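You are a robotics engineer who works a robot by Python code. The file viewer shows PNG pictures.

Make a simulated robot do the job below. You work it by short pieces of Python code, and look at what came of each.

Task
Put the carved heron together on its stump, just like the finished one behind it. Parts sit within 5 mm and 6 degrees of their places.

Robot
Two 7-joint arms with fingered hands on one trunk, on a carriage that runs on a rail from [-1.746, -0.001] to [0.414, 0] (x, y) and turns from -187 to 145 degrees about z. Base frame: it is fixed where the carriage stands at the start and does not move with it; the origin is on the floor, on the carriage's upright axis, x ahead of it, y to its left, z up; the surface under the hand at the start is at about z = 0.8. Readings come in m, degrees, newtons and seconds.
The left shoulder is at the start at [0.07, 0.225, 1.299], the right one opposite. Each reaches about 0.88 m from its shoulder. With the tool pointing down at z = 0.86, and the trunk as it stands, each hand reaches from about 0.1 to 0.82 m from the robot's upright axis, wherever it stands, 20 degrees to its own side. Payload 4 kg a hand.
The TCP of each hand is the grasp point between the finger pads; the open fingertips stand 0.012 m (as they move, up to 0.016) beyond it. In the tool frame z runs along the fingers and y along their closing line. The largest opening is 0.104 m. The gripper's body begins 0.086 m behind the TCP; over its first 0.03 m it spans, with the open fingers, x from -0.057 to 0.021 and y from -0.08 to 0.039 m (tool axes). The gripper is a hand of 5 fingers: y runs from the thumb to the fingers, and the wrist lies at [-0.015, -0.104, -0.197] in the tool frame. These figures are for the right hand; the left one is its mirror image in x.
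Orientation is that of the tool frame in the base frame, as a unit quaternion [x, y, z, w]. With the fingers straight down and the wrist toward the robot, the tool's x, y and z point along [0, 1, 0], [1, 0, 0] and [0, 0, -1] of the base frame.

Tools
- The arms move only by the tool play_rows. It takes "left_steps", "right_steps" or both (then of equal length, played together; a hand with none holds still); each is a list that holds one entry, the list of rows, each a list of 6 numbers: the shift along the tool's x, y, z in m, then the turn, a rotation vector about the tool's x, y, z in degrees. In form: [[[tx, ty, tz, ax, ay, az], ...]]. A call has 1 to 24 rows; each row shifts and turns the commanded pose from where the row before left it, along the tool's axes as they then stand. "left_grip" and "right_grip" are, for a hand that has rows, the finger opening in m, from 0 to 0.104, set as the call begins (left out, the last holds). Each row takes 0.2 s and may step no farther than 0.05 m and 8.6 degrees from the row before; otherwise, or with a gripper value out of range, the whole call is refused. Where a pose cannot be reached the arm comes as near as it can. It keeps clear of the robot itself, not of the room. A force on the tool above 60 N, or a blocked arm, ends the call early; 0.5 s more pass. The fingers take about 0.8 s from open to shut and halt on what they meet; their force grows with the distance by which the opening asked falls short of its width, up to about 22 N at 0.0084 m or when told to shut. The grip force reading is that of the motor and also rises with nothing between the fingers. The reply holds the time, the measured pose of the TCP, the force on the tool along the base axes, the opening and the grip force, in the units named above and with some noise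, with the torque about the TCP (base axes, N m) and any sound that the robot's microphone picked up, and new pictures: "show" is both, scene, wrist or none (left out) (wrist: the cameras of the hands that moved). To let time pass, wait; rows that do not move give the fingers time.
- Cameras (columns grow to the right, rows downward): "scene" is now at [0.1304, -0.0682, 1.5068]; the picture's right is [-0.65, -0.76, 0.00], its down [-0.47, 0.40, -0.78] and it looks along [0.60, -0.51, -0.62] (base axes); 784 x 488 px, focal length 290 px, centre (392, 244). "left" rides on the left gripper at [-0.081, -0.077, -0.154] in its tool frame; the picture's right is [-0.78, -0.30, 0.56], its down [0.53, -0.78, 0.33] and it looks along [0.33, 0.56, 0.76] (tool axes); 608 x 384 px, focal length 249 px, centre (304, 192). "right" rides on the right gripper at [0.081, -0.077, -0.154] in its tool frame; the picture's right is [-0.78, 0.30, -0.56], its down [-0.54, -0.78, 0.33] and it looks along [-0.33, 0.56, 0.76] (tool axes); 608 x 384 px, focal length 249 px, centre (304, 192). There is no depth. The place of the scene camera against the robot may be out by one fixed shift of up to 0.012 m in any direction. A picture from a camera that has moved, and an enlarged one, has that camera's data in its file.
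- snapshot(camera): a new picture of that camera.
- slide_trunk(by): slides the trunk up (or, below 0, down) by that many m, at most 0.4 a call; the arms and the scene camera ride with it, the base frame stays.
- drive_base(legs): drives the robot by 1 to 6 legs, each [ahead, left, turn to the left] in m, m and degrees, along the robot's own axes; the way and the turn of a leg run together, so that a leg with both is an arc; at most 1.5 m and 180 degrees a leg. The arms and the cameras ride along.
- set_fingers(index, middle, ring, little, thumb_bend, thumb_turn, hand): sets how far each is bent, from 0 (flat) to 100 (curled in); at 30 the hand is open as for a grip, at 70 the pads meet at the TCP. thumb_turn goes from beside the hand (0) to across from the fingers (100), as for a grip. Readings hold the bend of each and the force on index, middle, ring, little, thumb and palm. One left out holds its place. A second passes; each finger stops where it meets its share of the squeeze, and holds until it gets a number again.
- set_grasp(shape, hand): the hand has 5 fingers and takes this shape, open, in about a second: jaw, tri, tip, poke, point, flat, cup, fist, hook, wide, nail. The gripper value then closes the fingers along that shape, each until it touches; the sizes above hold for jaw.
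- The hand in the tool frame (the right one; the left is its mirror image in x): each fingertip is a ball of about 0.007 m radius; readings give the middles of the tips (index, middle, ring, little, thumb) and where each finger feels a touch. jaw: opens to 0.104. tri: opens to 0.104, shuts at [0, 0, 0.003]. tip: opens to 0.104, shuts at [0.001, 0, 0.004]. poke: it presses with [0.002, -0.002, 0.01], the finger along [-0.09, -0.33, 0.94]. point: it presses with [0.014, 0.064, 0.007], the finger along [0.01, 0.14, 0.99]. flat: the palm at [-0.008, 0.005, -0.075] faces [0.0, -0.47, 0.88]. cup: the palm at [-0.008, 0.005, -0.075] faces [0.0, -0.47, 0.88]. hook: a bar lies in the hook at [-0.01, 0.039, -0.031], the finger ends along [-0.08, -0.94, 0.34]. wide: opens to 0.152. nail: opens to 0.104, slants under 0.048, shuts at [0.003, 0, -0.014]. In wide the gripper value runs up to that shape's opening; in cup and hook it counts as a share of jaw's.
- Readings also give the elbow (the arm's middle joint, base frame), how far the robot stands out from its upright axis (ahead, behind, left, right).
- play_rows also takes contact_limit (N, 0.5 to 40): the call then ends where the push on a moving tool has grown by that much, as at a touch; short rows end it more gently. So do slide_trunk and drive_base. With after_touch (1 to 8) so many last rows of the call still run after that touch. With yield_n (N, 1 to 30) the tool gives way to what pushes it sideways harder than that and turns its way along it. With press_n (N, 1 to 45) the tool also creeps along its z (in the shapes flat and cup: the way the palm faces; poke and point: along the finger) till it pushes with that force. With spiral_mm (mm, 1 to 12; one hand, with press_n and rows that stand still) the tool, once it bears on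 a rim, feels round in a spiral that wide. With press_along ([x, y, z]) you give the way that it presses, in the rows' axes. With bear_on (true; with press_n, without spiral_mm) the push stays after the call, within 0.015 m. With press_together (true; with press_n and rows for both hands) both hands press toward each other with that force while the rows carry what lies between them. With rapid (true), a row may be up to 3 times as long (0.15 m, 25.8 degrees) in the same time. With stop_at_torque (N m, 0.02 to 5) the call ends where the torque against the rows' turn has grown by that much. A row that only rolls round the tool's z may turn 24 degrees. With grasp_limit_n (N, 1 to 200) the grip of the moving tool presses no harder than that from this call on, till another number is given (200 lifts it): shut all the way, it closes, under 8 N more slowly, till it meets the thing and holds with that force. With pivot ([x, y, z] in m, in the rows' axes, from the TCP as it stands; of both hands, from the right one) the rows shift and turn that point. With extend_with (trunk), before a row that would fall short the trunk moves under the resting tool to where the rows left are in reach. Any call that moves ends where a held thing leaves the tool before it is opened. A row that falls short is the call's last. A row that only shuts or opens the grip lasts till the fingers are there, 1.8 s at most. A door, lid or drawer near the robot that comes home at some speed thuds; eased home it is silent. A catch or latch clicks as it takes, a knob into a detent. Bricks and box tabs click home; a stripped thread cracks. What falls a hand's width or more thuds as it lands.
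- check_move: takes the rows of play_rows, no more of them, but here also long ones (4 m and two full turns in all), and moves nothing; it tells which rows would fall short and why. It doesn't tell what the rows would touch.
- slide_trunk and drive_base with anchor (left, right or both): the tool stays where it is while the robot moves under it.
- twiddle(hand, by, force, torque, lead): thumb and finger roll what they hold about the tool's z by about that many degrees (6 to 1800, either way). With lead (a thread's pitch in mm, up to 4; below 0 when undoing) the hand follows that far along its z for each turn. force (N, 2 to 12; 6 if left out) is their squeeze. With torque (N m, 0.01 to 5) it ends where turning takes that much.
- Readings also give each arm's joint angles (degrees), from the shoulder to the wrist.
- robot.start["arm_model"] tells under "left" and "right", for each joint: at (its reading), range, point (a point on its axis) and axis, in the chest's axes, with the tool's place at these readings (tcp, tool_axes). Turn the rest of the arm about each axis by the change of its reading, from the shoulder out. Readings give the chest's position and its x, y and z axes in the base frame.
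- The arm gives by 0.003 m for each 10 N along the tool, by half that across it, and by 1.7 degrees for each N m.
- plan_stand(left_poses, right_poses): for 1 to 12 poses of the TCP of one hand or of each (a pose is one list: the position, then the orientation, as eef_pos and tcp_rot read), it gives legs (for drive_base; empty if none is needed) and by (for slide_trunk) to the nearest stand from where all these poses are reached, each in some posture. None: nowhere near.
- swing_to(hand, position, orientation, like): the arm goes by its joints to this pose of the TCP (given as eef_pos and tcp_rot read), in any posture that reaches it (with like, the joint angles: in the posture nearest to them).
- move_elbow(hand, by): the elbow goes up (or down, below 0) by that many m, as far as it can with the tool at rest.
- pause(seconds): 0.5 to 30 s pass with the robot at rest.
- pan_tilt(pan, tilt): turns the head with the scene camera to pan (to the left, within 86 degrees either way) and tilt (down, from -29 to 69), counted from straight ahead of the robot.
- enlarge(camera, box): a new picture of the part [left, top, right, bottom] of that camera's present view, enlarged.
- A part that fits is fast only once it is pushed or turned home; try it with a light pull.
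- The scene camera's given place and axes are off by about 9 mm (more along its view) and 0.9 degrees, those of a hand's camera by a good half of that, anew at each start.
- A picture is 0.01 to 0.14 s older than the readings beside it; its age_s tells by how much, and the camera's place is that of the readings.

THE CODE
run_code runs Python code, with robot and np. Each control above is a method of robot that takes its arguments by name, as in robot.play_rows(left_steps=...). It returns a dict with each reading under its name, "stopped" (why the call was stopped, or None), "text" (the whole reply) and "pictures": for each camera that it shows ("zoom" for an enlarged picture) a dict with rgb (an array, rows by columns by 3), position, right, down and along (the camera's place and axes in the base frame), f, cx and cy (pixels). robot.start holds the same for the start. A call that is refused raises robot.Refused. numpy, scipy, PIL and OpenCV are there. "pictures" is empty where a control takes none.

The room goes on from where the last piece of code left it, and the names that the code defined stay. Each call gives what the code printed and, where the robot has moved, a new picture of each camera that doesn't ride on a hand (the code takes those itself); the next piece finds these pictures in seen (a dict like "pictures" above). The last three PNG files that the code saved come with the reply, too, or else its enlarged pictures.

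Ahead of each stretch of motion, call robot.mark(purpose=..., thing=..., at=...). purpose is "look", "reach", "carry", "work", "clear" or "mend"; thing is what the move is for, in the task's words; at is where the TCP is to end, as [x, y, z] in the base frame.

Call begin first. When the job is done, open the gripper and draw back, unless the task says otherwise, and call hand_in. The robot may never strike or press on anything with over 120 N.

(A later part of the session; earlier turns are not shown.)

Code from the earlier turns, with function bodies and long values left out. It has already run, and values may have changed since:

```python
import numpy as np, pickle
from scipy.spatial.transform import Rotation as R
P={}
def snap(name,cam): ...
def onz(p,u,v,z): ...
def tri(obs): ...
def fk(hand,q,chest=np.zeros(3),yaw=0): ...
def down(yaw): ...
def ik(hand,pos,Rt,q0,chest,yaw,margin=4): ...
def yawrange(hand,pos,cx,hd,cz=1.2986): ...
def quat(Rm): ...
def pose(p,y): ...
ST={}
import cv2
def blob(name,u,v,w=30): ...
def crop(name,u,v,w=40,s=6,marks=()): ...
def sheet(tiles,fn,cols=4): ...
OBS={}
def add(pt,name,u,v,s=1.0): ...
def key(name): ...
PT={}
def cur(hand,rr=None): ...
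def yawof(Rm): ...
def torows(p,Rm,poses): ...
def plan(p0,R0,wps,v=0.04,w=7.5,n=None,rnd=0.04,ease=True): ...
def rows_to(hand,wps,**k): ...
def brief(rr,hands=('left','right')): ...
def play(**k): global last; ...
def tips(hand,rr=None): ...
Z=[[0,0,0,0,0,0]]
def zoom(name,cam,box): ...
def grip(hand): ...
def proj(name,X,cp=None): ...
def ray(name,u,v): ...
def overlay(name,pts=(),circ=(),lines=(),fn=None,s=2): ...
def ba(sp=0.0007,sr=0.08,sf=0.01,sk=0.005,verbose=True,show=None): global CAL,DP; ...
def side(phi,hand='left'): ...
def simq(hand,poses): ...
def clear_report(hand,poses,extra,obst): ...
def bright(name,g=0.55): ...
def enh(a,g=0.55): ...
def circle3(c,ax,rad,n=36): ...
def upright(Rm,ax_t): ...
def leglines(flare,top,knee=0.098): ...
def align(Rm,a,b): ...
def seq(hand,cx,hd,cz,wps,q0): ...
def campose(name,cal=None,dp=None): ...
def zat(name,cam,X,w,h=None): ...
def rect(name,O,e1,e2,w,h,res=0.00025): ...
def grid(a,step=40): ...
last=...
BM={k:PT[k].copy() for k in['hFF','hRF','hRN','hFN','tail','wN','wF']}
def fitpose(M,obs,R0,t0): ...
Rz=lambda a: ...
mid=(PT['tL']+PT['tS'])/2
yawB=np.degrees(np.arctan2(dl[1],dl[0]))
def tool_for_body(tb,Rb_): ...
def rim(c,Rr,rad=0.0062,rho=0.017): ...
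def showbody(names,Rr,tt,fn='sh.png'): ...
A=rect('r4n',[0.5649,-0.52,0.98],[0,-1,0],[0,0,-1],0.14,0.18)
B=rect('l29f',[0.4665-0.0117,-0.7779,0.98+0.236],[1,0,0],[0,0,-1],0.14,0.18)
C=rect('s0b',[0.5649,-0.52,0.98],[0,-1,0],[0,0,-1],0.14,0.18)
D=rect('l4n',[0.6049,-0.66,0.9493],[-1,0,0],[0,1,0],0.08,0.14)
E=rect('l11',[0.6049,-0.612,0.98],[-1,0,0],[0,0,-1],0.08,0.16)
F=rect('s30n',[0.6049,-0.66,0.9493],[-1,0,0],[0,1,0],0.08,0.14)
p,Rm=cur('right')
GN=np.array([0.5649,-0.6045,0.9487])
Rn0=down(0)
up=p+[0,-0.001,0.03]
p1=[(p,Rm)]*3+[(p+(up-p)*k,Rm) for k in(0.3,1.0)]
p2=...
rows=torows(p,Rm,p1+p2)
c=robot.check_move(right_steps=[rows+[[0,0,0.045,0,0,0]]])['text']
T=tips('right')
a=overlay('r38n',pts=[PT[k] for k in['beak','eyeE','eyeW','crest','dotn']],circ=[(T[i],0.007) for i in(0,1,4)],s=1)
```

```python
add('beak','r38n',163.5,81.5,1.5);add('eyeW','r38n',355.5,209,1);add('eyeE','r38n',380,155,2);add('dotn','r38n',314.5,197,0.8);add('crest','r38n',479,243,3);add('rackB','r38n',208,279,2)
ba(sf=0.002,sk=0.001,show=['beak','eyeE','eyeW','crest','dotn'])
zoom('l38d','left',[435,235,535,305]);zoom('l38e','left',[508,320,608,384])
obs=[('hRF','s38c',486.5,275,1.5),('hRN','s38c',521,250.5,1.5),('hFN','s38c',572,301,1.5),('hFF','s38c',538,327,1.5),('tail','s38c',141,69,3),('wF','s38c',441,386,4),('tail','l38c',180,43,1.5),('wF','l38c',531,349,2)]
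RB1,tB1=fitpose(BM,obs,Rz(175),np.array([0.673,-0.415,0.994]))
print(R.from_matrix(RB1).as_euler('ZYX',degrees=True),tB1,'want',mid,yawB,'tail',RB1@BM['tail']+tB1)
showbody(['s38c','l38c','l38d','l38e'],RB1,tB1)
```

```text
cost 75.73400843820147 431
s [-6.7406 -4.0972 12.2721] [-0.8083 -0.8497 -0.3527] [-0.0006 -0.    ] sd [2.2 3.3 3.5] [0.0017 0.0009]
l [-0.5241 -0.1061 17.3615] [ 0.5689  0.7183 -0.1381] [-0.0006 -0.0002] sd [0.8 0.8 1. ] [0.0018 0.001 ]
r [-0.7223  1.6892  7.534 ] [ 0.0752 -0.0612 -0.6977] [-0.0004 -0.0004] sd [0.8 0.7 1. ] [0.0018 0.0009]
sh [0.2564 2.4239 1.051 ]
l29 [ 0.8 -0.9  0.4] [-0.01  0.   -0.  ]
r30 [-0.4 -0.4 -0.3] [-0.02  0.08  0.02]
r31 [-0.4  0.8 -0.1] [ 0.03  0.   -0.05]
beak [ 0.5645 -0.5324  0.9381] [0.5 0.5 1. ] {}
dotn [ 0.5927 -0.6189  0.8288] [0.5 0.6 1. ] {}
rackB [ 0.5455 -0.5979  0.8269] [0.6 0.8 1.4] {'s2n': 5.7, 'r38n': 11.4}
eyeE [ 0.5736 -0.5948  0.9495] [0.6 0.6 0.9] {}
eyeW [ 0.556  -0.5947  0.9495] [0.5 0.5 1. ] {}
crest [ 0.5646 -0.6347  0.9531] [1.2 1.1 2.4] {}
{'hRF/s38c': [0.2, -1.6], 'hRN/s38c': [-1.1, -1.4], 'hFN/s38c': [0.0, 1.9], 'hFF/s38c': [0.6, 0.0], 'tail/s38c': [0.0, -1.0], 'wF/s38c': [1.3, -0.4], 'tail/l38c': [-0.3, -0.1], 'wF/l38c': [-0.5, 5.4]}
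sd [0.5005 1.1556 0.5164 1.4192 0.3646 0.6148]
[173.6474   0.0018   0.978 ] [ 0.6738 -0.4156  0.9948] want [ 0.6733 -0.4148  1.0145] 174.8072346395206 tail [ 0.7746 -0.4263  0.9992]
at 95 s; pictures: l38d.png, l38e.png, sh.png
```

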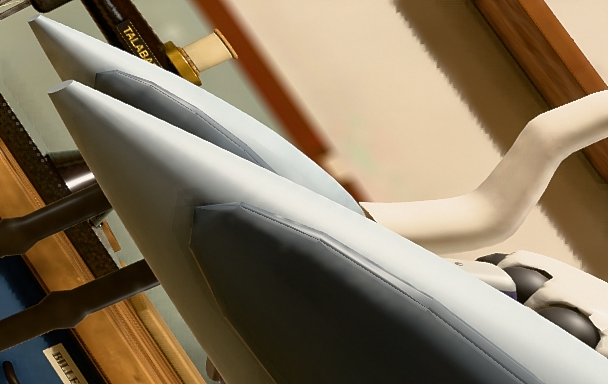

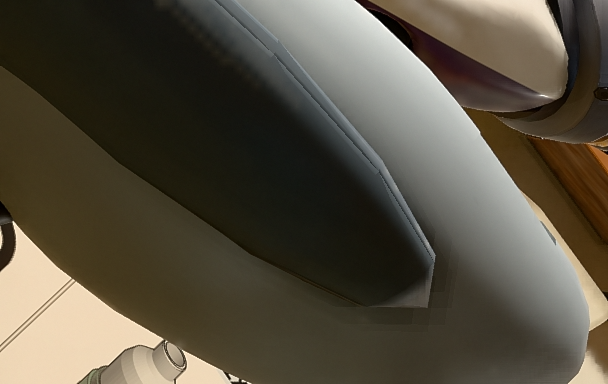

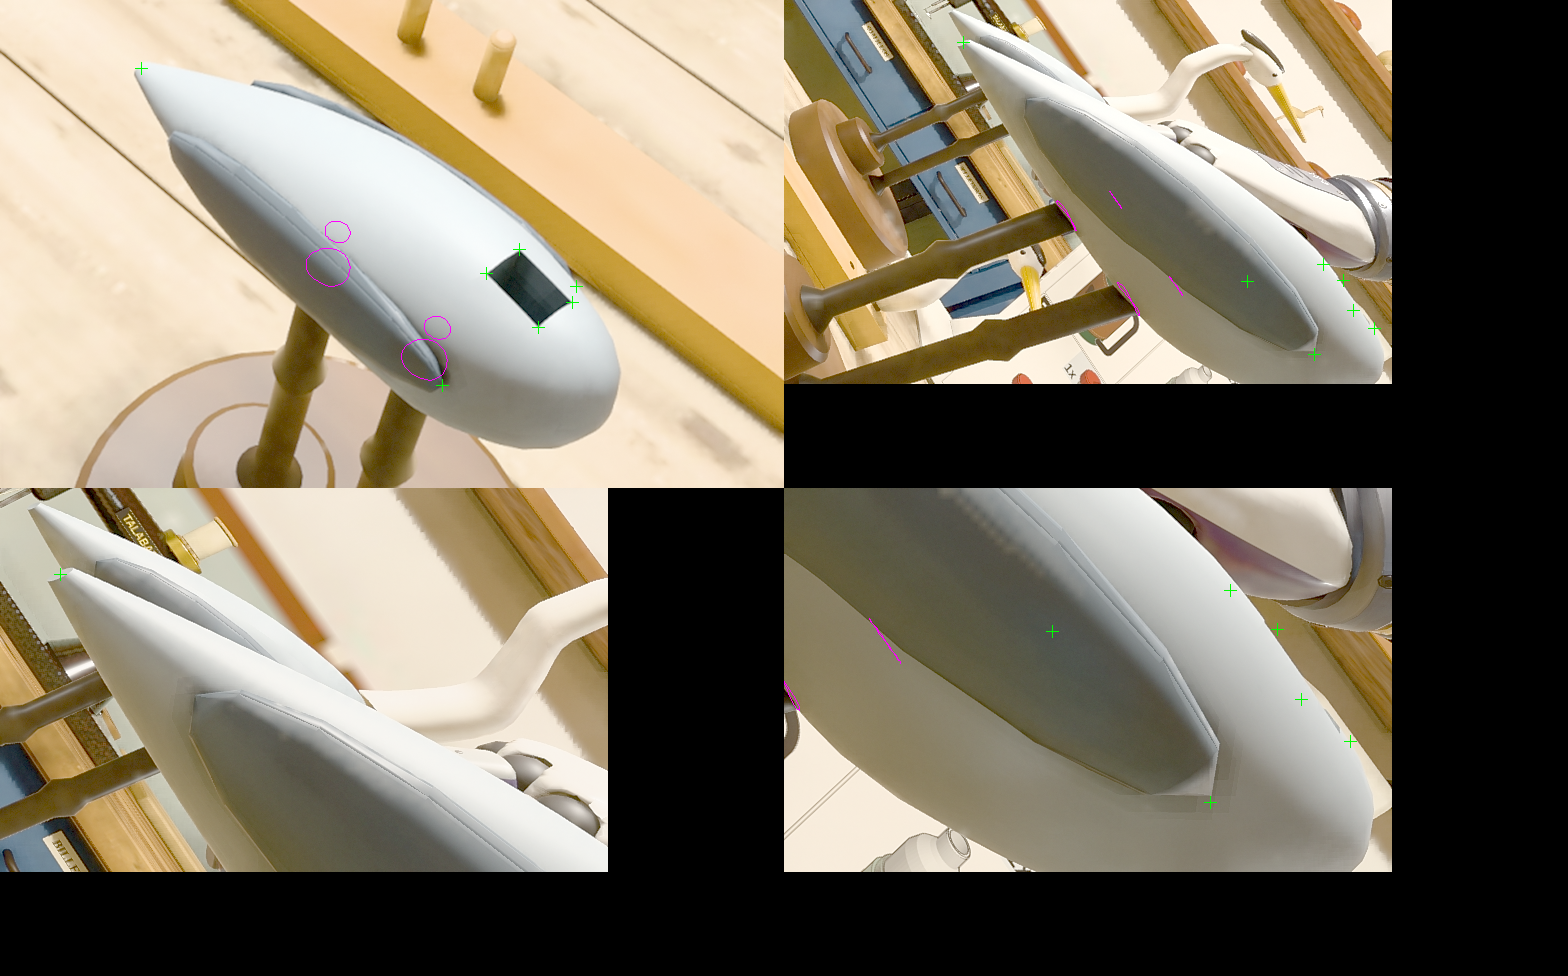

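```python
del OBS['rackB']['r38n']
GN=np.array([0.5656,-0.6052,0.9487])
play(right=rows_to('right',[(GN,Rn0)],n=5),right_grip=0.034);brief(last,['right']);grip('right');ST['39']=last
snap('r39','right');u,v=proj('r39',[0.565,-0.59,0.92]);RN=[u-100,v-70,u+100,v+60];zoom('r39n','right',RN)
zat('s39n','scene',[0.565,-0.59,0.92],80)
T=tips('right');print(T[[0,1,4]])
a=overlay('r39n',pts=[PT[k] for k in['beak','eyeE','eyeW','crest','dotn']],circ=[(T[i],0.007) for i in(0,1,4)],s=1)
b=overlay('s39n',pts=[PT[k] for k in['beak','eyeE','eyeW','crest','dotn']],circ=[(T[i],0.007) for i in(0,1,4)],s=1)
sheet([b,a],'sh.png',2)
```

```text
t 96.6 stopped None
right [ 0.5662 -0.6073  0.9472] yaw -0.3 z-axis [ 0.0099  0.0014 -0.9999] F [0.3, 0.4, -1.2] T [0.04, 0.0, -0.01] gap 0.035 0.1 
   ff [0.0, 0.0, 0.0, 0.1, 0.0, 0.1] q [24.2, 58.8, -38.9, 90.9, 79.8, -46.8, -31.1] elbow [0.1799, -0.4846, 1.2057]
 tips [[0.009, 0.0248, 0.0037], [-0.0089, 0.0245, 0.0045], [-0.0256, -0.0076, -0.0555], [-0.0359, -0.0084, -0.061], [-0.0004, -0.0244, 0.0023]] 
 touch None 
 bend [57.0, 57.0, 95.0, 96.0, 56.0, 100.0]
[[ 0.5911 -0.5984  0.9438]
 [ 0.5907 -0.6163  0.9429]
 [ 0.5418 -0.6076  0.9447]]
at 97 s; pictures: scene, s39.png, s39n.png, sh.png
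```

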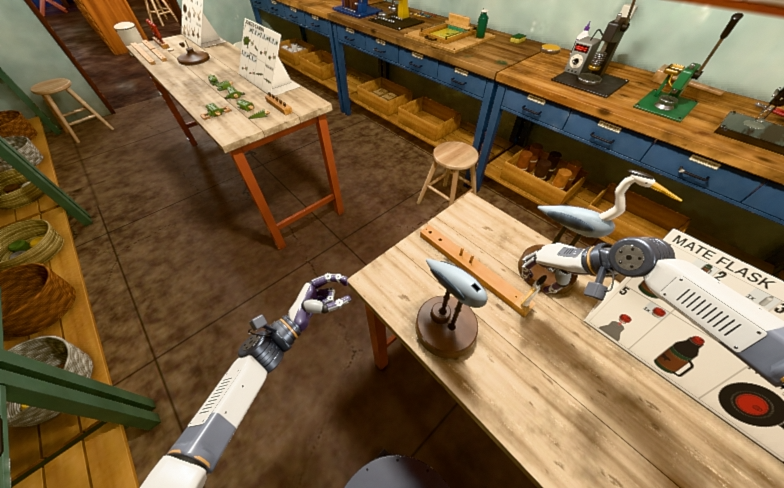

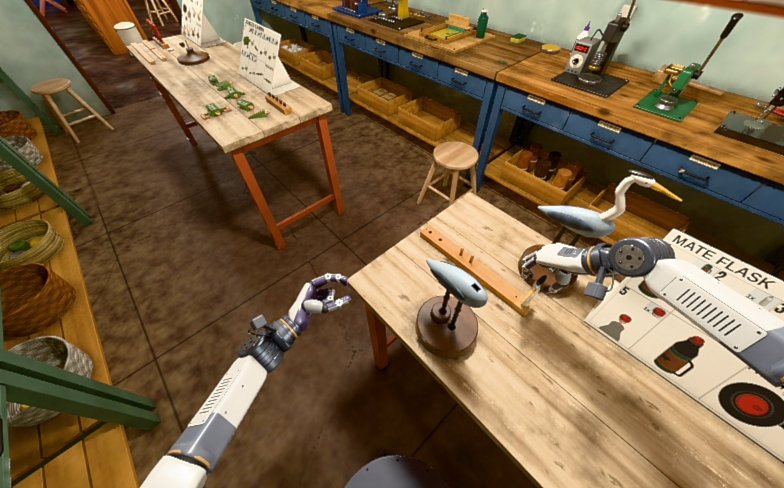

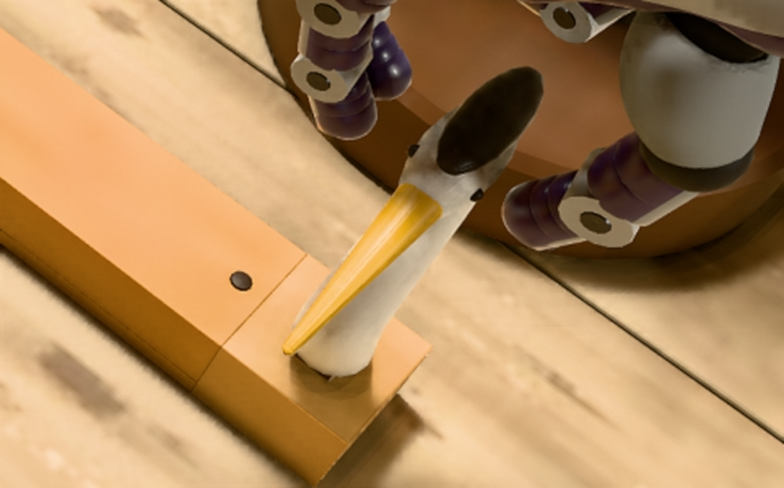

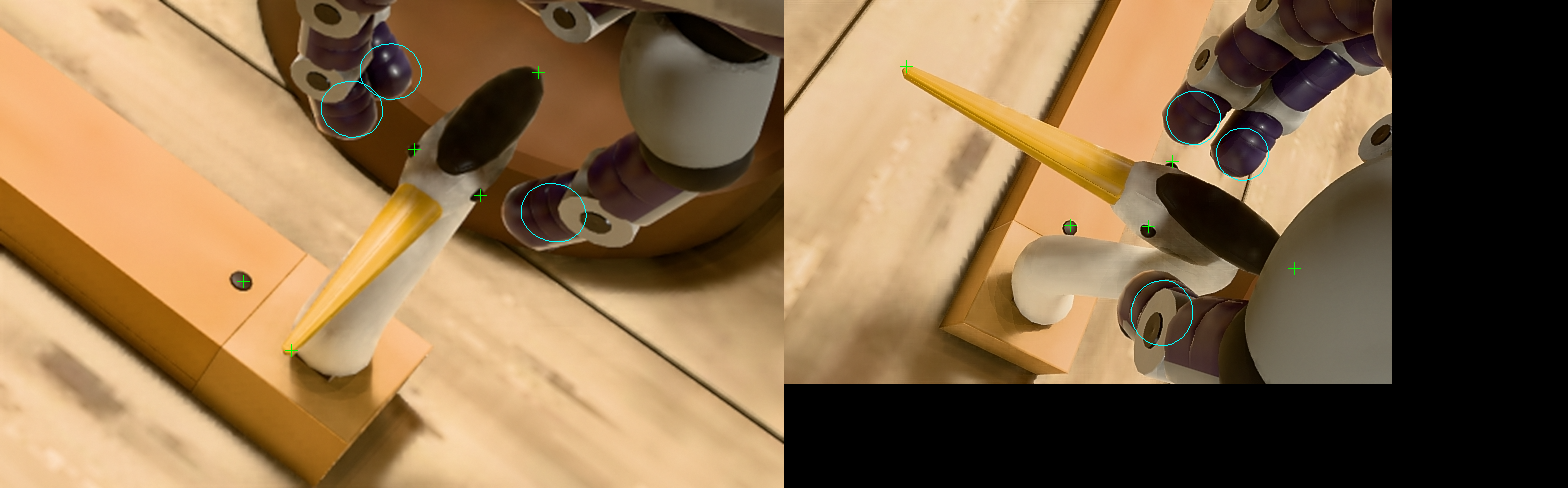

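```python
add('beak','r39n',121,72,1.5);add('eyeW','r39n',363.5,231,1);add('dotn','r39n',286,228.5,0.8)
add('beak','s39n',288,350,2);add('eyeW','s39n',477,195,1.5);add('eyeE','s39n',413,151,2);add('dotn','s39n',240.5,281,1.5)
p,Rm=cur('right');d=Rm.T@np.array([-0.0009,0.0015,0.0008])
play(right=[list(d)+[0,0,0]]+Z*8,right_grip=0.0,grasp_limit_n=7);brief(last,['right']);grip('right');ST['40']=last
zoom('r40n','right',RN);zat('s40n','scene',[0.565,-0.59,0.92],80)
sheet([P['s40n']['rgb'],P['r40n']['rgb']],'sh.png',2)
```

```text
t 98.9 stopped None
right [ 0.5652 -0.6056  0.9485] yaw -0.3 z-axis [ 0.0113 -0.     -0.9999] F [0.4, -0.5, -0.4] T [-0.04, 0.03, -0.01] gap 0.0117 7.2 
   ff [3.5, 3.2, 0.0, 0.0, 6.2, 0.0] q [24.0, 59.2, -38.8, 91.3, 79.9, -46.7, -30.9] elbow [0.1748, -0.4816, 1.2074]
 tips [[0.0082, 0.0097, 0.0048], [-0.0097, 0.0088, 0.0042], [-0.0257, -0.0073, -0.0621], [-0.0359, -0.0074, -0.0668], [-0.0001, -0.0169, 0.0028]] 
 touch [[0.0066, 0.0048, 0.0017], [-0.0101, 0.0036, 0.003], None, None, [0.0001, -0.0117, 0.0008]] 
 bend [68.0, 68.0, 99.0, 100.0, 63.0, 100.0]
at 99 s; pictures: scene, s40.png, s40n.png, sh.png
```

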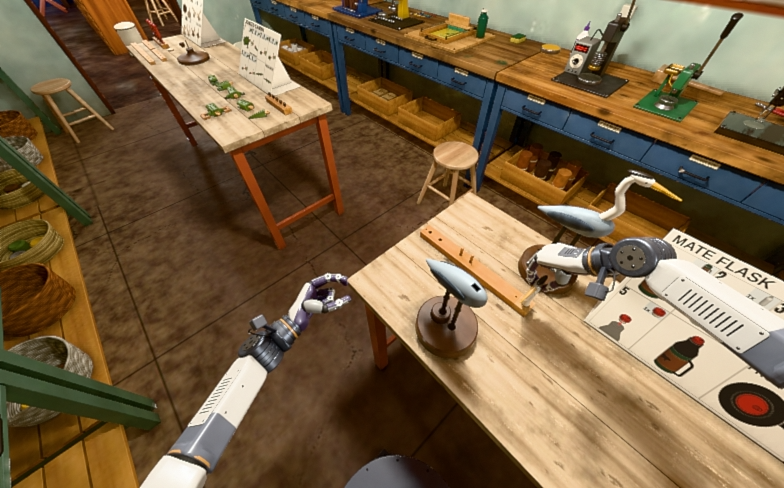

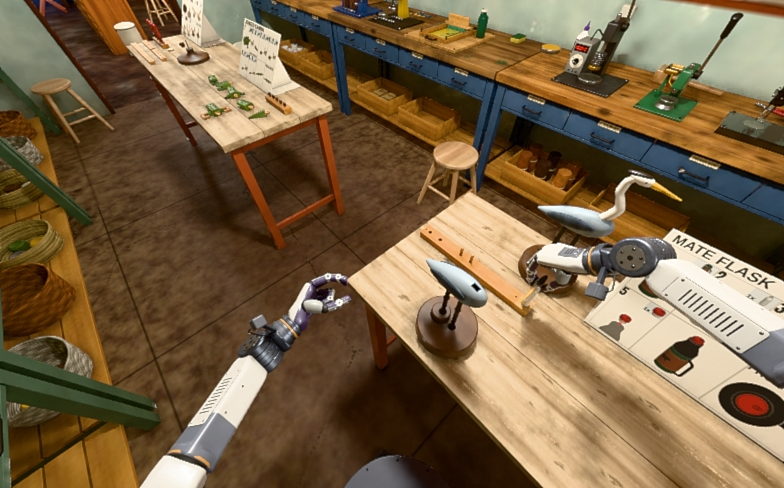

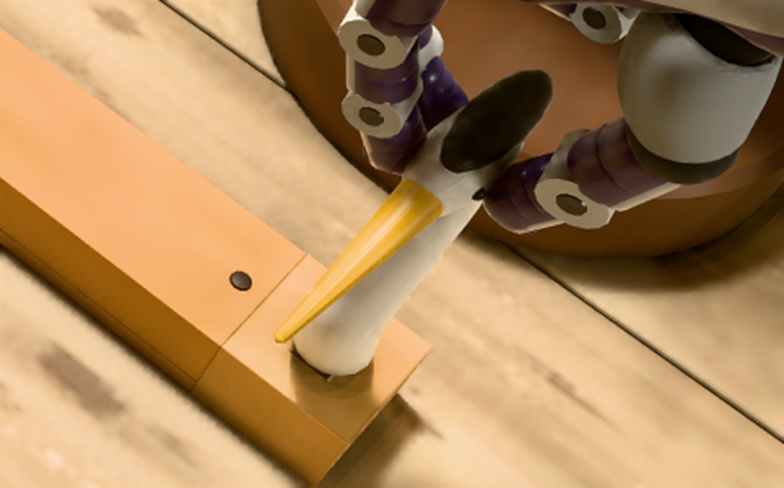

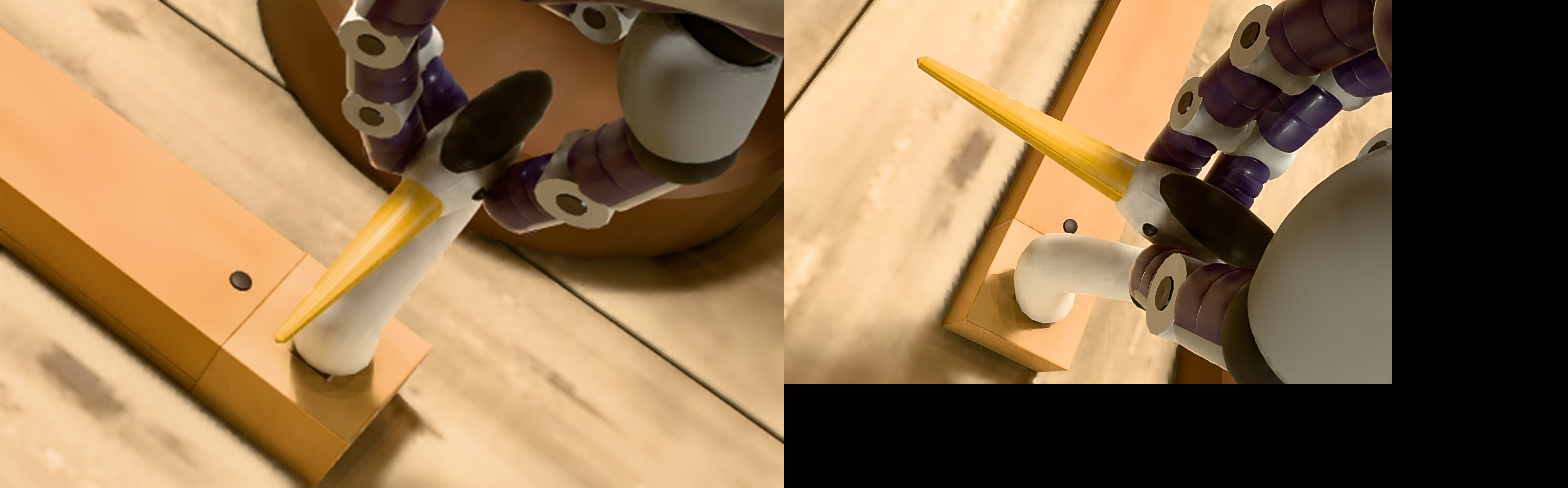

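```python
last=robot.pause(seconds=1.0);brief(last,['right']);grip('right');ST['41']=last
zoom('r41n','right',RN)
def shift(a,b,box):
    g=lambda n:cv2.cvtColor(P[n]['rgb'],cv2.COLOR_RGB2GRAY).astype(np.float32)
    x0,y0,x1,y1=box;tm=g(a)[y0:y1,x0:x1];m=25
    im=g(b)[max(y0-m,0):y1+m,max(x0-m,0):x1+m];r=cv2.matchTemplate(im,tm,cv2.TM_CCOEFF_NORMED);j,i=np.unravel_index(r.argmax(),r.shape)
    return i+max(x0-m,0)-x0,j+max(y0-m,0)-y0,round(float(r.max()),2)
print('eye',shift('r40n','r41n',(352,218,380,244)),'beak',shift('r40n','r41n',(125,50,160,80)),'base',shift('r40n','r41n',(225,260,300,330)))
sheet([P['r40n']['rgb'],P['r41n']['rgb']],'sh.png',2)
```

```text
t 99.9 stopped None
right [ 0.5652 -0.6056  0.9486] yaw -0.3 z-axis [ 0.0099  0.0014 -0.9999] F [-0.4, -0.5, 0.6] T [-0.01, 0.02, 0.03] gap 0.0113 6.6 
   ff [3.5, 3.2, 0.1, 0.0, 6.2, 0.1] q [24.1, 59.2, -38.8, 91.3, 79.9, -46.7, -30.9] elbow [0.1744, -0.4872, 1.205]
 tips [[0.0082, 0.0097, 0.0048], [-0.0097, 0.0088, 0.0042], [-0.0247, -0.0051, -0.0668], [-0.0366, -0.0059, -0.0707], [-0.0001, -0.0169, 0.0028]] 
 touch [[0.0072, 0.0046, 0.0027], [-0.01, 0.0039, 0.0031], None, None, [0.0, -0.0104, 0.001]] 
 bend [68.0, 68.0, 100.0, 100.0, 63.0, 100.0]
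eye (np.int64(0), np.int64(0), 0.99) beak (np.int64(0), np.int64(0), 0.97) base (np.int64(0), np.int64(0), 0.99)
at 100 s; pictures: scene, r41n.png, sh.png
```

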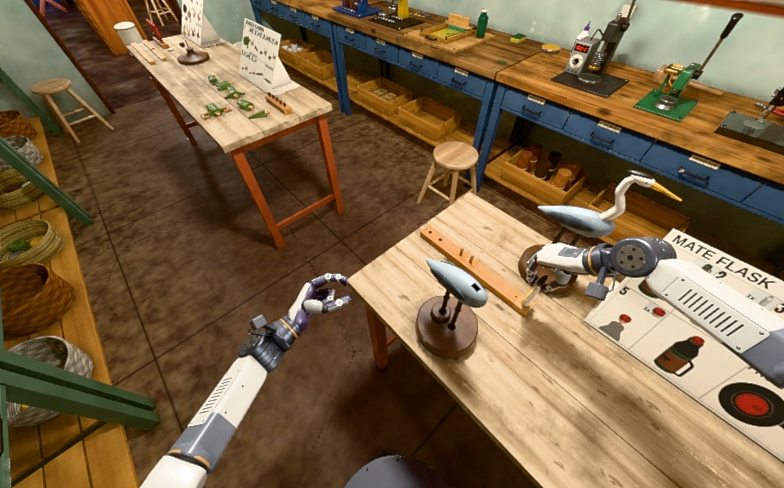

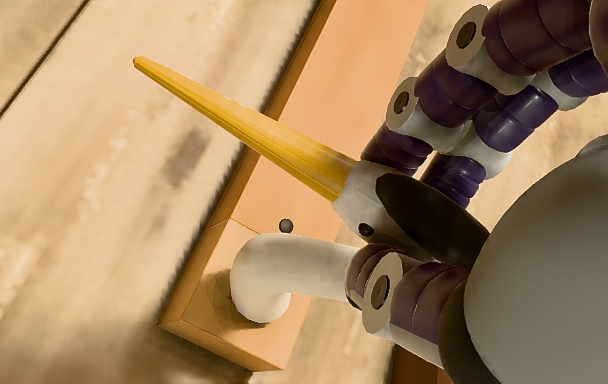

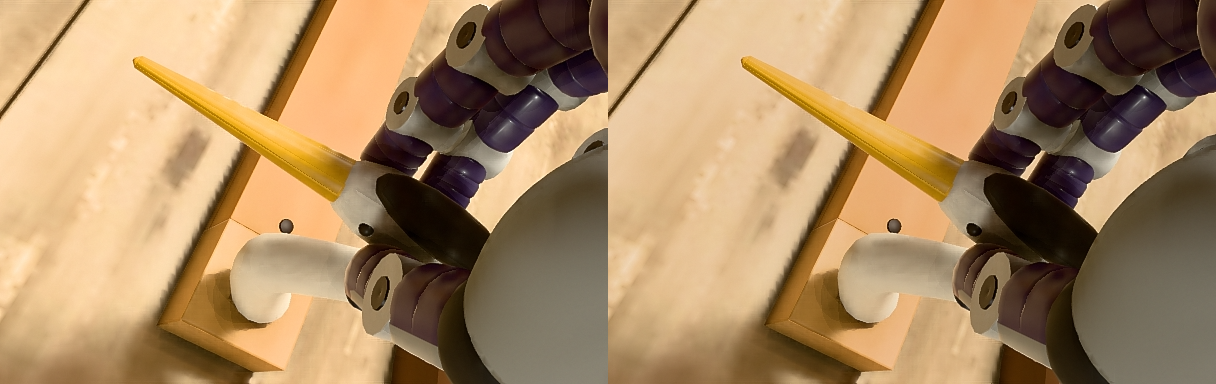

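```python
robot.mark(purpose='carry',thing='neck and head of the heron',at=[0.621,-0.41,1.186])
p,Rm=cur('right')
poses=[(p+[0,0,h],Rm) for h in(0.001,0.004,0.010,0.018,0.028,0.038,0.045)]
play(right=torows(p,Rm,poses),right_grip=0.0,grasp_limit_n=9);brief(last,['right']);grip('right');ST['42']=last
zoom('r42n','right',RN);zat('s42n','scene',[0.565,-0.59,0.93],100)
u,v=proj('r42n',[0.565,-0.6185,0.86]);
snap('r42','right');u,v=proj('r42',[0.565,-0.6185,0.86]);RP=[u-50,v-32,u+50,v+32];zoom('r42p','right',RP)
zat('l42n','left',[0.565,-0.6,0.92],100,90)
print('eye',shift('r40n','r42n',(352,218,380,244)),'beak',shift('r40n','r42n',(125,50,160,80)),'base',shift('r40n','r42n',(225,260,300,330)))
sheet([P['s42n']['rgb'],P['r42n']['rgb'],P['r42p']['rgb'],P['l42n']['rgb']],'sh.png',2)
```

```text
t 101.7 stopped None
right [ 0.5653 -0.6051  0.9939] yaw -0.3 z-axis [ 0.0099  0.0014 -0.9999] F [-0.3, 0.0, -0.2] T [-0.04, 0.0, 0.03] gap 0.0119 8.5 
   ff [4.1, 4.1, 0.0, 0.0, 7.7, 0.0] q [26.3, 62.3, -37.1, 96.3, 80.4, -50.7, -26.6] elbow [0.1686, -0.4891, 1.2258]
 tips [[0.0082, 0.0097, 0.0048], [-0.0097, 0.0088, 0.0042], [-0.025, -0.0046, -0.0652], [-0.0366, -0.0059, -0.0707], [0.001, -0.0164, 0.0023]] 
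 touch [[0.0081, 0.0063, 0.0015], [-0.0098, 0.0046, 0.0029], None, None, [0.0005, -0.0109, 0.0015]] 
 bend [68.0, 69.0, 100.0, 100.0, 63.0, 100.0]
eye (np.int64(1), np.int64(-2), 0.97) beak (np.int64(2), np.int64(-3), 0.97) base (np.int64(-24), np.int64(-3), 0.71)
at 102 s; pictures: scene, l42.png, l42n.png, sh.png
```

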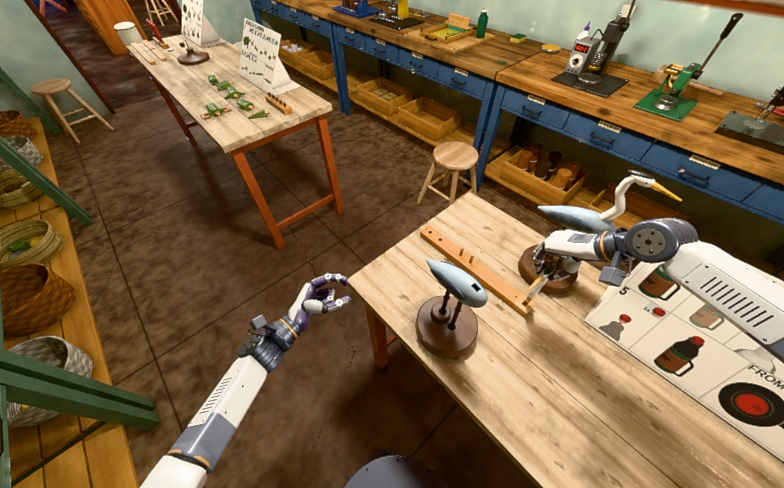

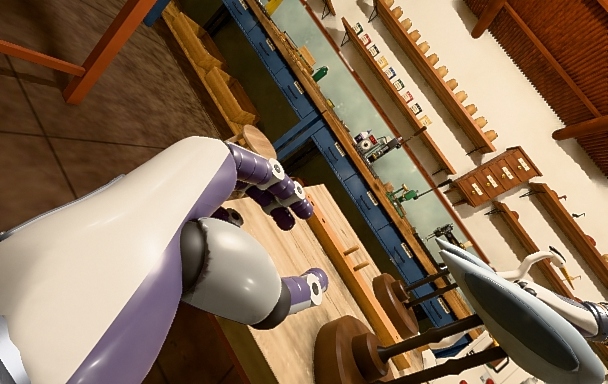

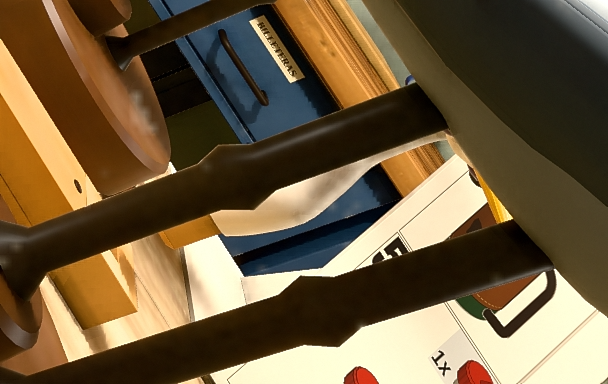

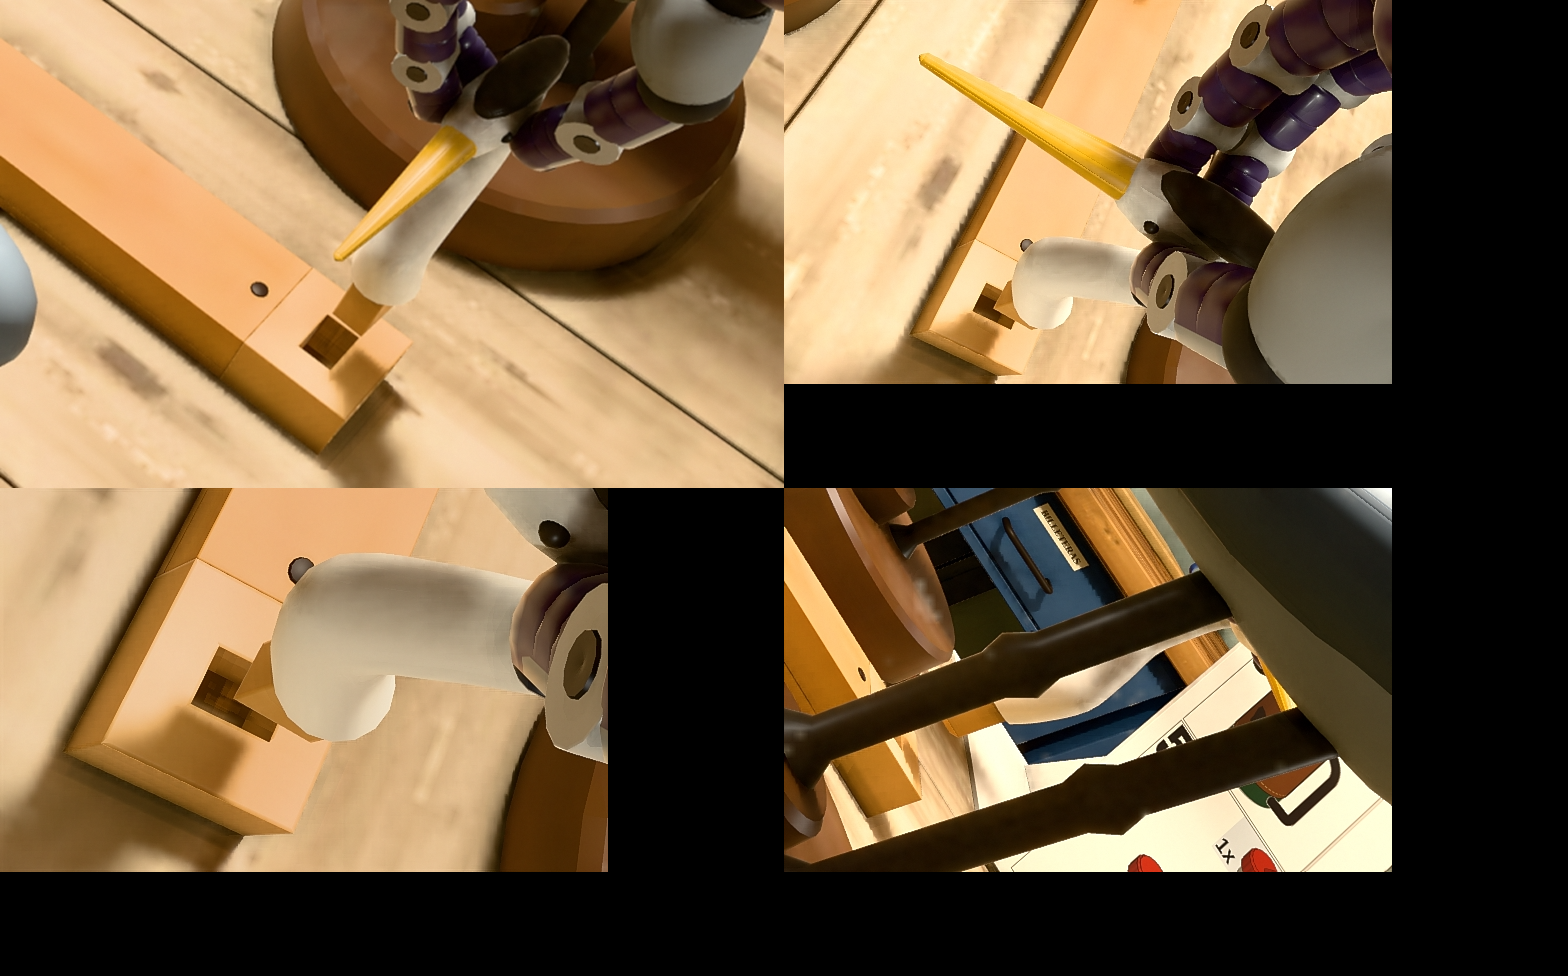

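```python
zat('s42p','scene',[0.565,-0.6185,0.85],50)
sk=[tri([('s42n',331,369),('r42p',191,212)]),tri([('s42n',301,345),('r42p',218,158)]),tri([('s42n',359,337),('r42p',268,254)])]
for a in sk:print('socket',a)
pg=[tri([('s42n',361,336),('r42p',235,211)]),tri([('s42n',332,313),('r42p',262,155)])]
for a in pg:print('peg',a)
print('beak',tri([('s42n',338,258),('r42n',138,58)]),'eye',tri([('s42n',508,139),('r42n',367,228)]))
sheet([enh(P['s42p']['rgb'],1.3),cv2.resize(enh(P['r42p']['rgb'],1.3)[100:300,150:470],(784,488),interpolation=cv2.INTER_CUBIC)],'sh.png',2)
```

```text
socket (array([ 0.5588, -0.6078,  0.8316]), array([0.0001, 0.0001]))
socket (array([ 0.5707, -0.608 ,  0.8317]), array([0.0001, 0.0001]))
socket (array([ 0.5587, -0.6269,  0.83  ]), array([0.0002, 0.0002]))
peg (array([ 0.5574, -0.609 ,  0.8557]), array([0.0001, 0.0001]))
peg (array([ 0.5687, -0.609 ,  0.8563]), array([0.0001, 0.0001]))
beak (array([ 0.5691, -0.5313,  0.9846]), array([0.0002, 0.0002])) eye (array([ 0.5568, -0.5937,  0.9956]), array([0., 0.]))
at 102 s; pictures: s42p.png, sh.png
```

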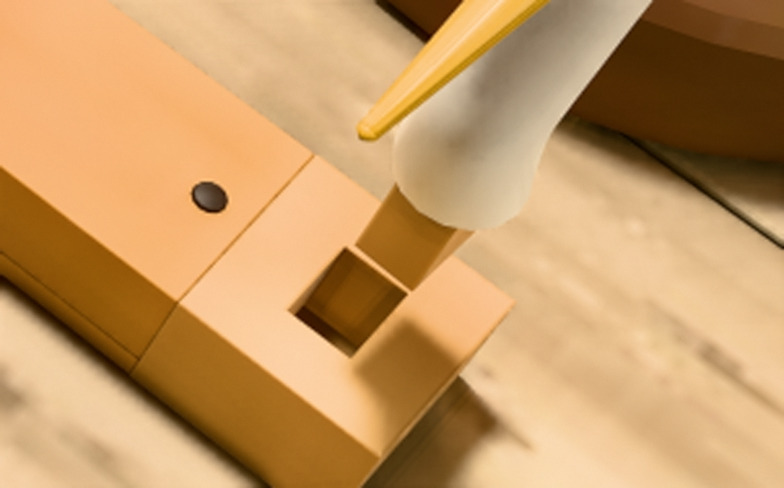

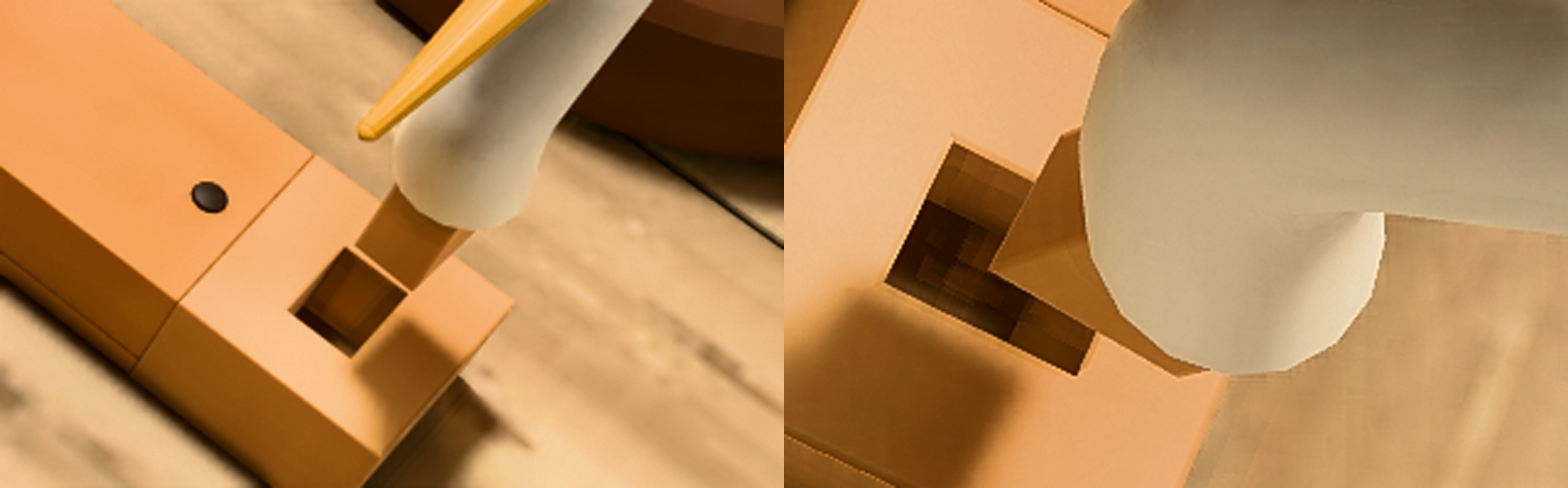

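```python
NO=np.array([0.5648,-0.6178,0.8105]);Rr0=Rz(90)
NM={k:Rr0.T@(PT[k]-NO) for k in['beak','eyeW','eyeE']}
for k,(a,b) in {'pFL':(1,1),'pFR':(1,-1),'pRL':(-1,1),'pRR':(-1,-1)}.items(): NM[k]=np.array([a*0.0085,b*0.0055,0])
print(NM)
obs=[('beak','s42n',338,258,2),('beak','r42n',138,58,1.5),('beak','s42p',366,132,3),('eyeW','s42n',508,139,1.5),('eyeW','r42n',367,228,1),
('pFL','s42p',411,292,2),('pFR','s42p',355,245,2),('pFL','r42p',234,211,1),('pFR','r42p',263.5,155,1),('pRL','r42p',311,254,1.5)]
RN1,tN1=fitpose(NM,obs,Rr0,NO+[0,0,0.045]);print(R.from_matrix(RN1).as_euler('ZYX',degrees=True),tN1)
p,Rm=cur('right');RNt=Rm.T@RN1;tNt=Rm.T@(tN1-p);print(tNt)
hc=RB1@np.mean([BM[k] for k in['hFF','hRF','hRN','hFN']],0)+tB1;print('socket',hc)
Rw=Rz(174);Rt=Rw@RNt.T;t=hc+[0,0,0.016]-Rt@tNt;print(t,yawof(Rt))
poses=plan(p,Rm,[((0.572,-0.575,1.16),down(18)),((0.60,-0.47,1.245),down(62)),(t+[0,0,0.022],Rt),(t,Rt)],v=0.033,w=7)
print(np.array([pp+Rr@tNt for pp,Rr in poses]))
rows=torows(p,Rm,poses);c=robot.check_move(right_steps=[rows+[[0,0,0.04,0,0,0]]])['text'];print(len(rows),c[:300])
```

```text
{'beak': array([0.0854, 0.0003, 0.1276]), 'eyeW': array([0.0231, 0.0088, 0.139 ]), 'eyeE': array([ 0.023 , -0.0088,  0.139 ]), 'pFL': array([0.0085, 0.0055, 0.    ]), 'pFR': array([ 0.0085, -0.0055,  0.    ]), 'pRL': array([-0.0085,  0.0055,  0.    ]), 'pRR': array([-0.0085, -0.0055,  0.    ])}
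{'beak/s42n': [-0.3, -0.0], 'beak/r42n': [2.6, 1.2], 'beak/s42p': [0.2, 2.8], 'eyeW/s42n': [-0.3, 0.0], 'eyeW/r42n': [-0.6, -0.3], 'pFL/s42p': [2.1, -1.5], 'pFR/s42p': [2.7, 0.3], 'pFL/r42p': [0.6, -2.2], 'pFR/r42p': [-0.3, 1.1], 'pRL/r42p': [-2.4, -1.4]}
sd [0.1632 0.2059 0.4487 0.0911 0.124  0.2814]
[86.1595  0.1218  0.6998] [ 0.5624 -0.6173  0.8566]
[-0.0124 -0.0042  0.1372]
socket [ 0.6343 -0.41    1.0637]
[ 0.6224 -0.4083  1.217 ] 87.51537005955514
[[ 0.563  -0.6154  0.8676]
 [ 0.5643 -0.6113  0.8913]
 [ 0.5661 -0.6058  0.9227]
 [ 0.5679 -0.6002  0.9542]
 [ 0.5697 -0.5947  0.9857]
 [ 0.5722 -0.5867  1.013 ]
 [ 0.5768 -0.5743  1.0329]
 [ 0.5825 -0.5582  1.0467]
 [ 0.5883 -0.5416  1.0598]
 [ 0.5941 -0.5248  1.0729]
 [ 0.5998 -0.5079  1.0861]
 [ 0.6055 -0.4908  1.0981]
 [ 0.6117 -0.4731  1.1048]
 [ 0.6185 -0.4548  1.1056]
 [ 0.6252 -0.4363  1.1039]
 [ 0.6317 -0.4177  1.1023]
 [ 0.6343 -0.41    1.0909]
 [ 0.6343 -0.41    1.0797]]
18 every row is in reach
right fingertips at the last pose, as now bent (base frame): [[0.616, -0.397, 1.173], [0.633, -0.398, 1.172], [0.649, -0.413, 1.241], [0.661, -0.416, 1.247], [0.623, -0.423, 1.173]]
at 102 s; pictures: scene
```

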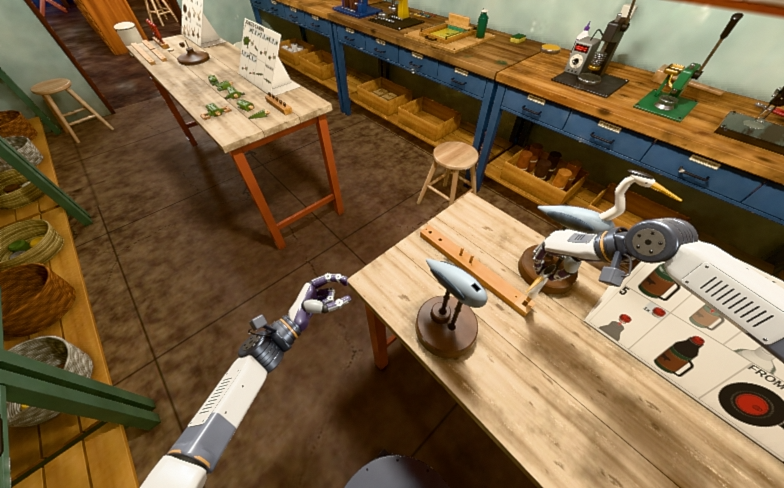

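```python
play(right=rows);brief(last,['right']);grip('right');ST['43']=last
p,Rm=cur('right');print('peg',p+Rm@tNt,R.from_matrix(Rm@RNt).as_euler('ZYX',degrees=True))
zoom('r43n','right',RN);zoom('r43p','right',RP)
print('eye',shift('r42n','r43n',(352,218,380,244)),'beak',shift('r42n','r43n',(125,50,160,80)))
zat('s43p','scene',hc+[0,0,0.015],55);zat('s43n','scene',hc+[-0.02,0,0.08],120)
zat('l43p','left',hc+[0,0,0.01],70)
def showneck(names,Rr,tt,Rb_,tb,fn='sh.png',g=0.7):
    L=[[Rr@NM[k]+tt for k in['pFL','pFR','pRR','pRL','pFL']],[Rb_@BM[k]+tb for k in['hFF','hRF','hRN','hFN','hFF']]]
    pts=[Rr@NM[k]+tt for k in['beak','eyeW','eyeE']]
    sheet([enh(overlay(n,pts=pts,lines=L,s=1),g) for n in names],fn,2)
showneck(['s43p','r43p','s43n','l43p'],Rm@RNt,p+Rm@tNt,RB1,tB1)
```

```text
t 105.8 stopped None
right [ 0.625  -0.4076  1.2154] yaw 87.6 z-axis [-0.0076  0.0202 -0.9998] F [0.4, 0.0, -0.1] T [-0.01, -0.03, -0.02] gap 0.0 4.6 
   ff [0.1, 0.0, 0.0, 0.0, 0.0, 0.0] q [68.7, 41.7, -53.4, 100.7, 115.9, -102.6, -66.3] elbow [0.3418, -0.5388, 1.2841]
 tips [[0.0085, 0.0028, 0.0025], [-0.0075, 0.0032, 0.0031], [-0.0256, -0.006, -0.0616], [-0.0359, -0.0059, -0.0675], [0.0001, -0.007, 0.0016]] 
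 touch None 
 bend [71.0, 71.0, 100.0, 100.0, 71.0, 100.0]
peg [ 0.6362 -0.4096  1.078 ] [174.0801  -0.3119   0.1566]
eye (np.int64(7), np.int64(-25), 0.76) beak (np.int64(4), np.int64(-2), 0.38)
at 106 s; pictures: scene, l43.png, l43p.png, sh.png
```

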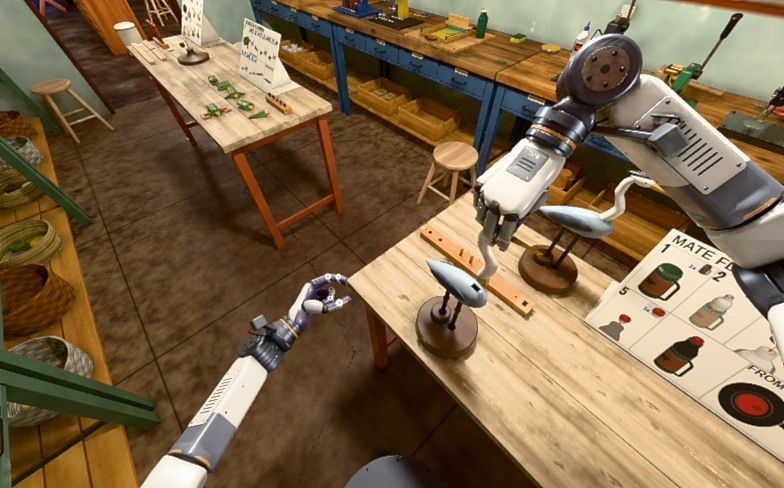

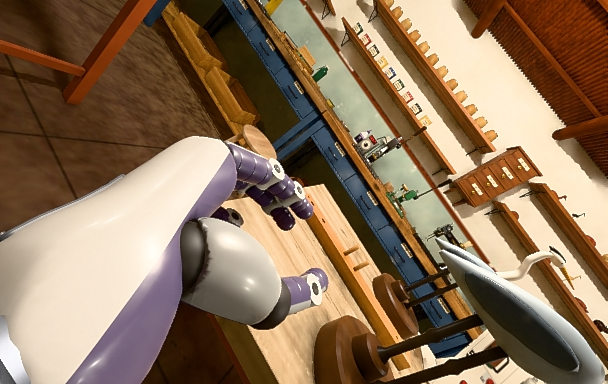

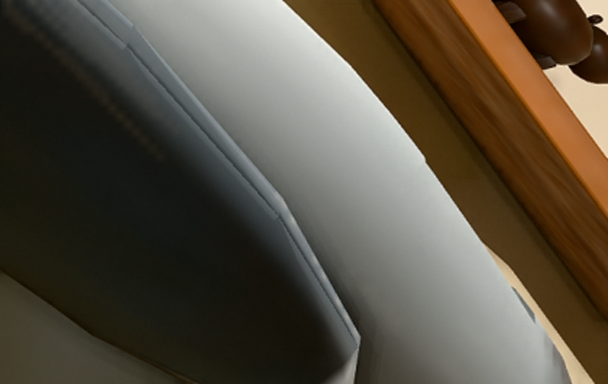

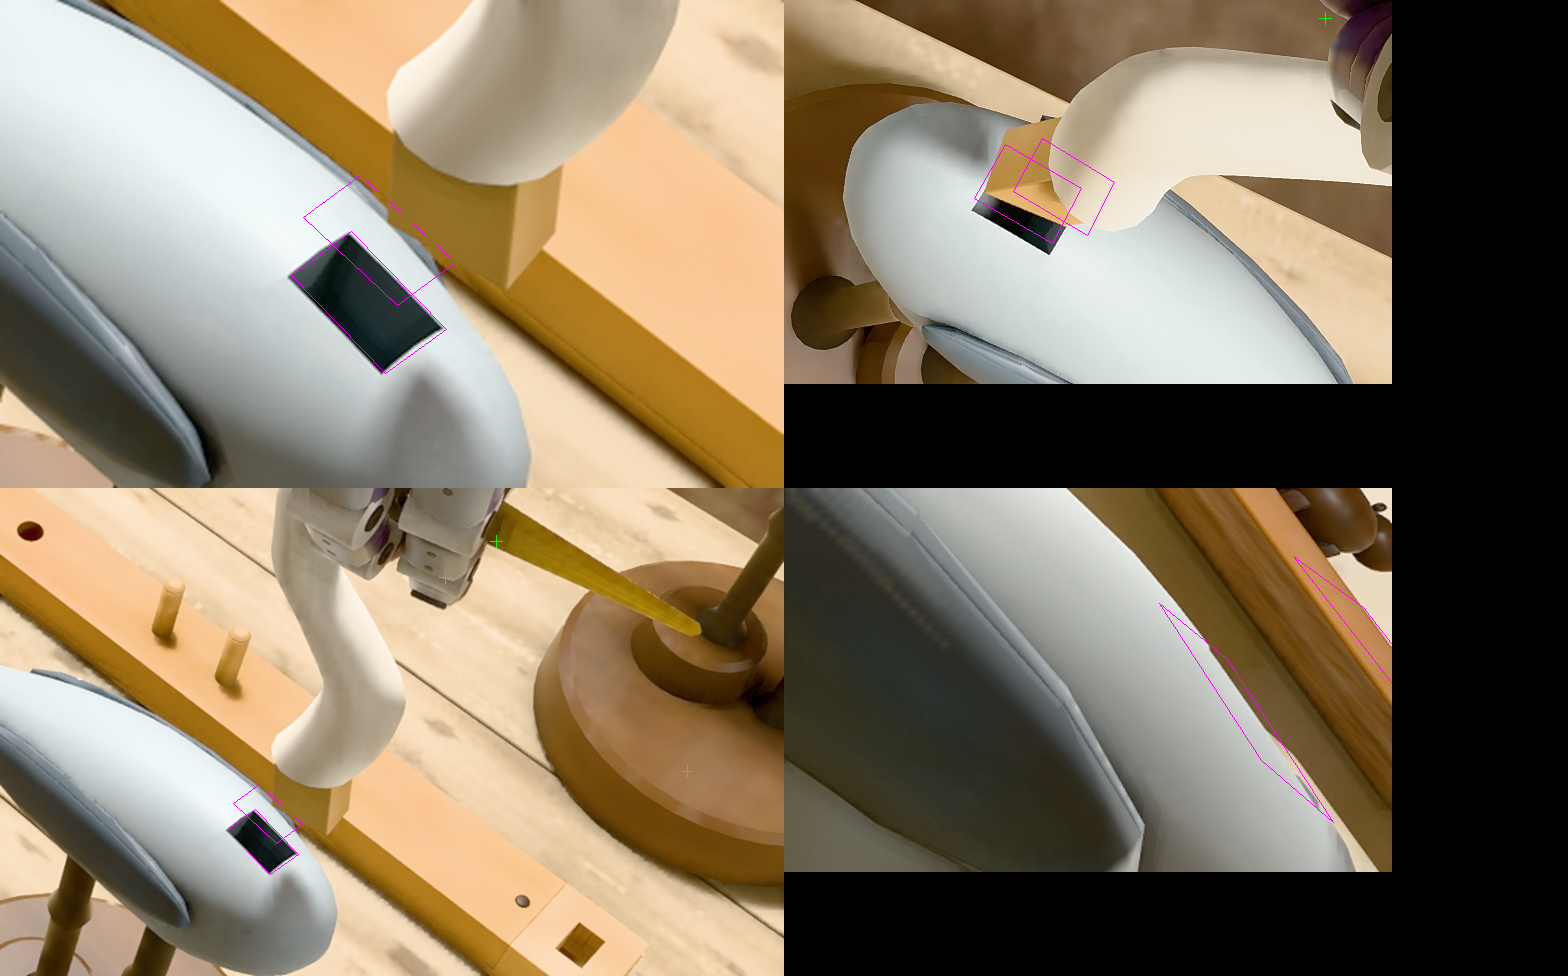

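```python
snap('r44','right');snap('s44','scene')
zat('s44n','scene',hc+[-0.02,0,0.12],150)
zoom('r44n','right',[200,130,440,300]);zoom('r44p','right',RP)
sheet([enh(P['s44n']['rgb'],0.7),enh(P['r44n']['rgb'],0.6),P['r44p']['rgb'],enh(P['r43n']['rgb'],0.6)],'sh.png',2)
```

```text
at 106 s; pictures: r44n.png, r44p.png, sh.png
```

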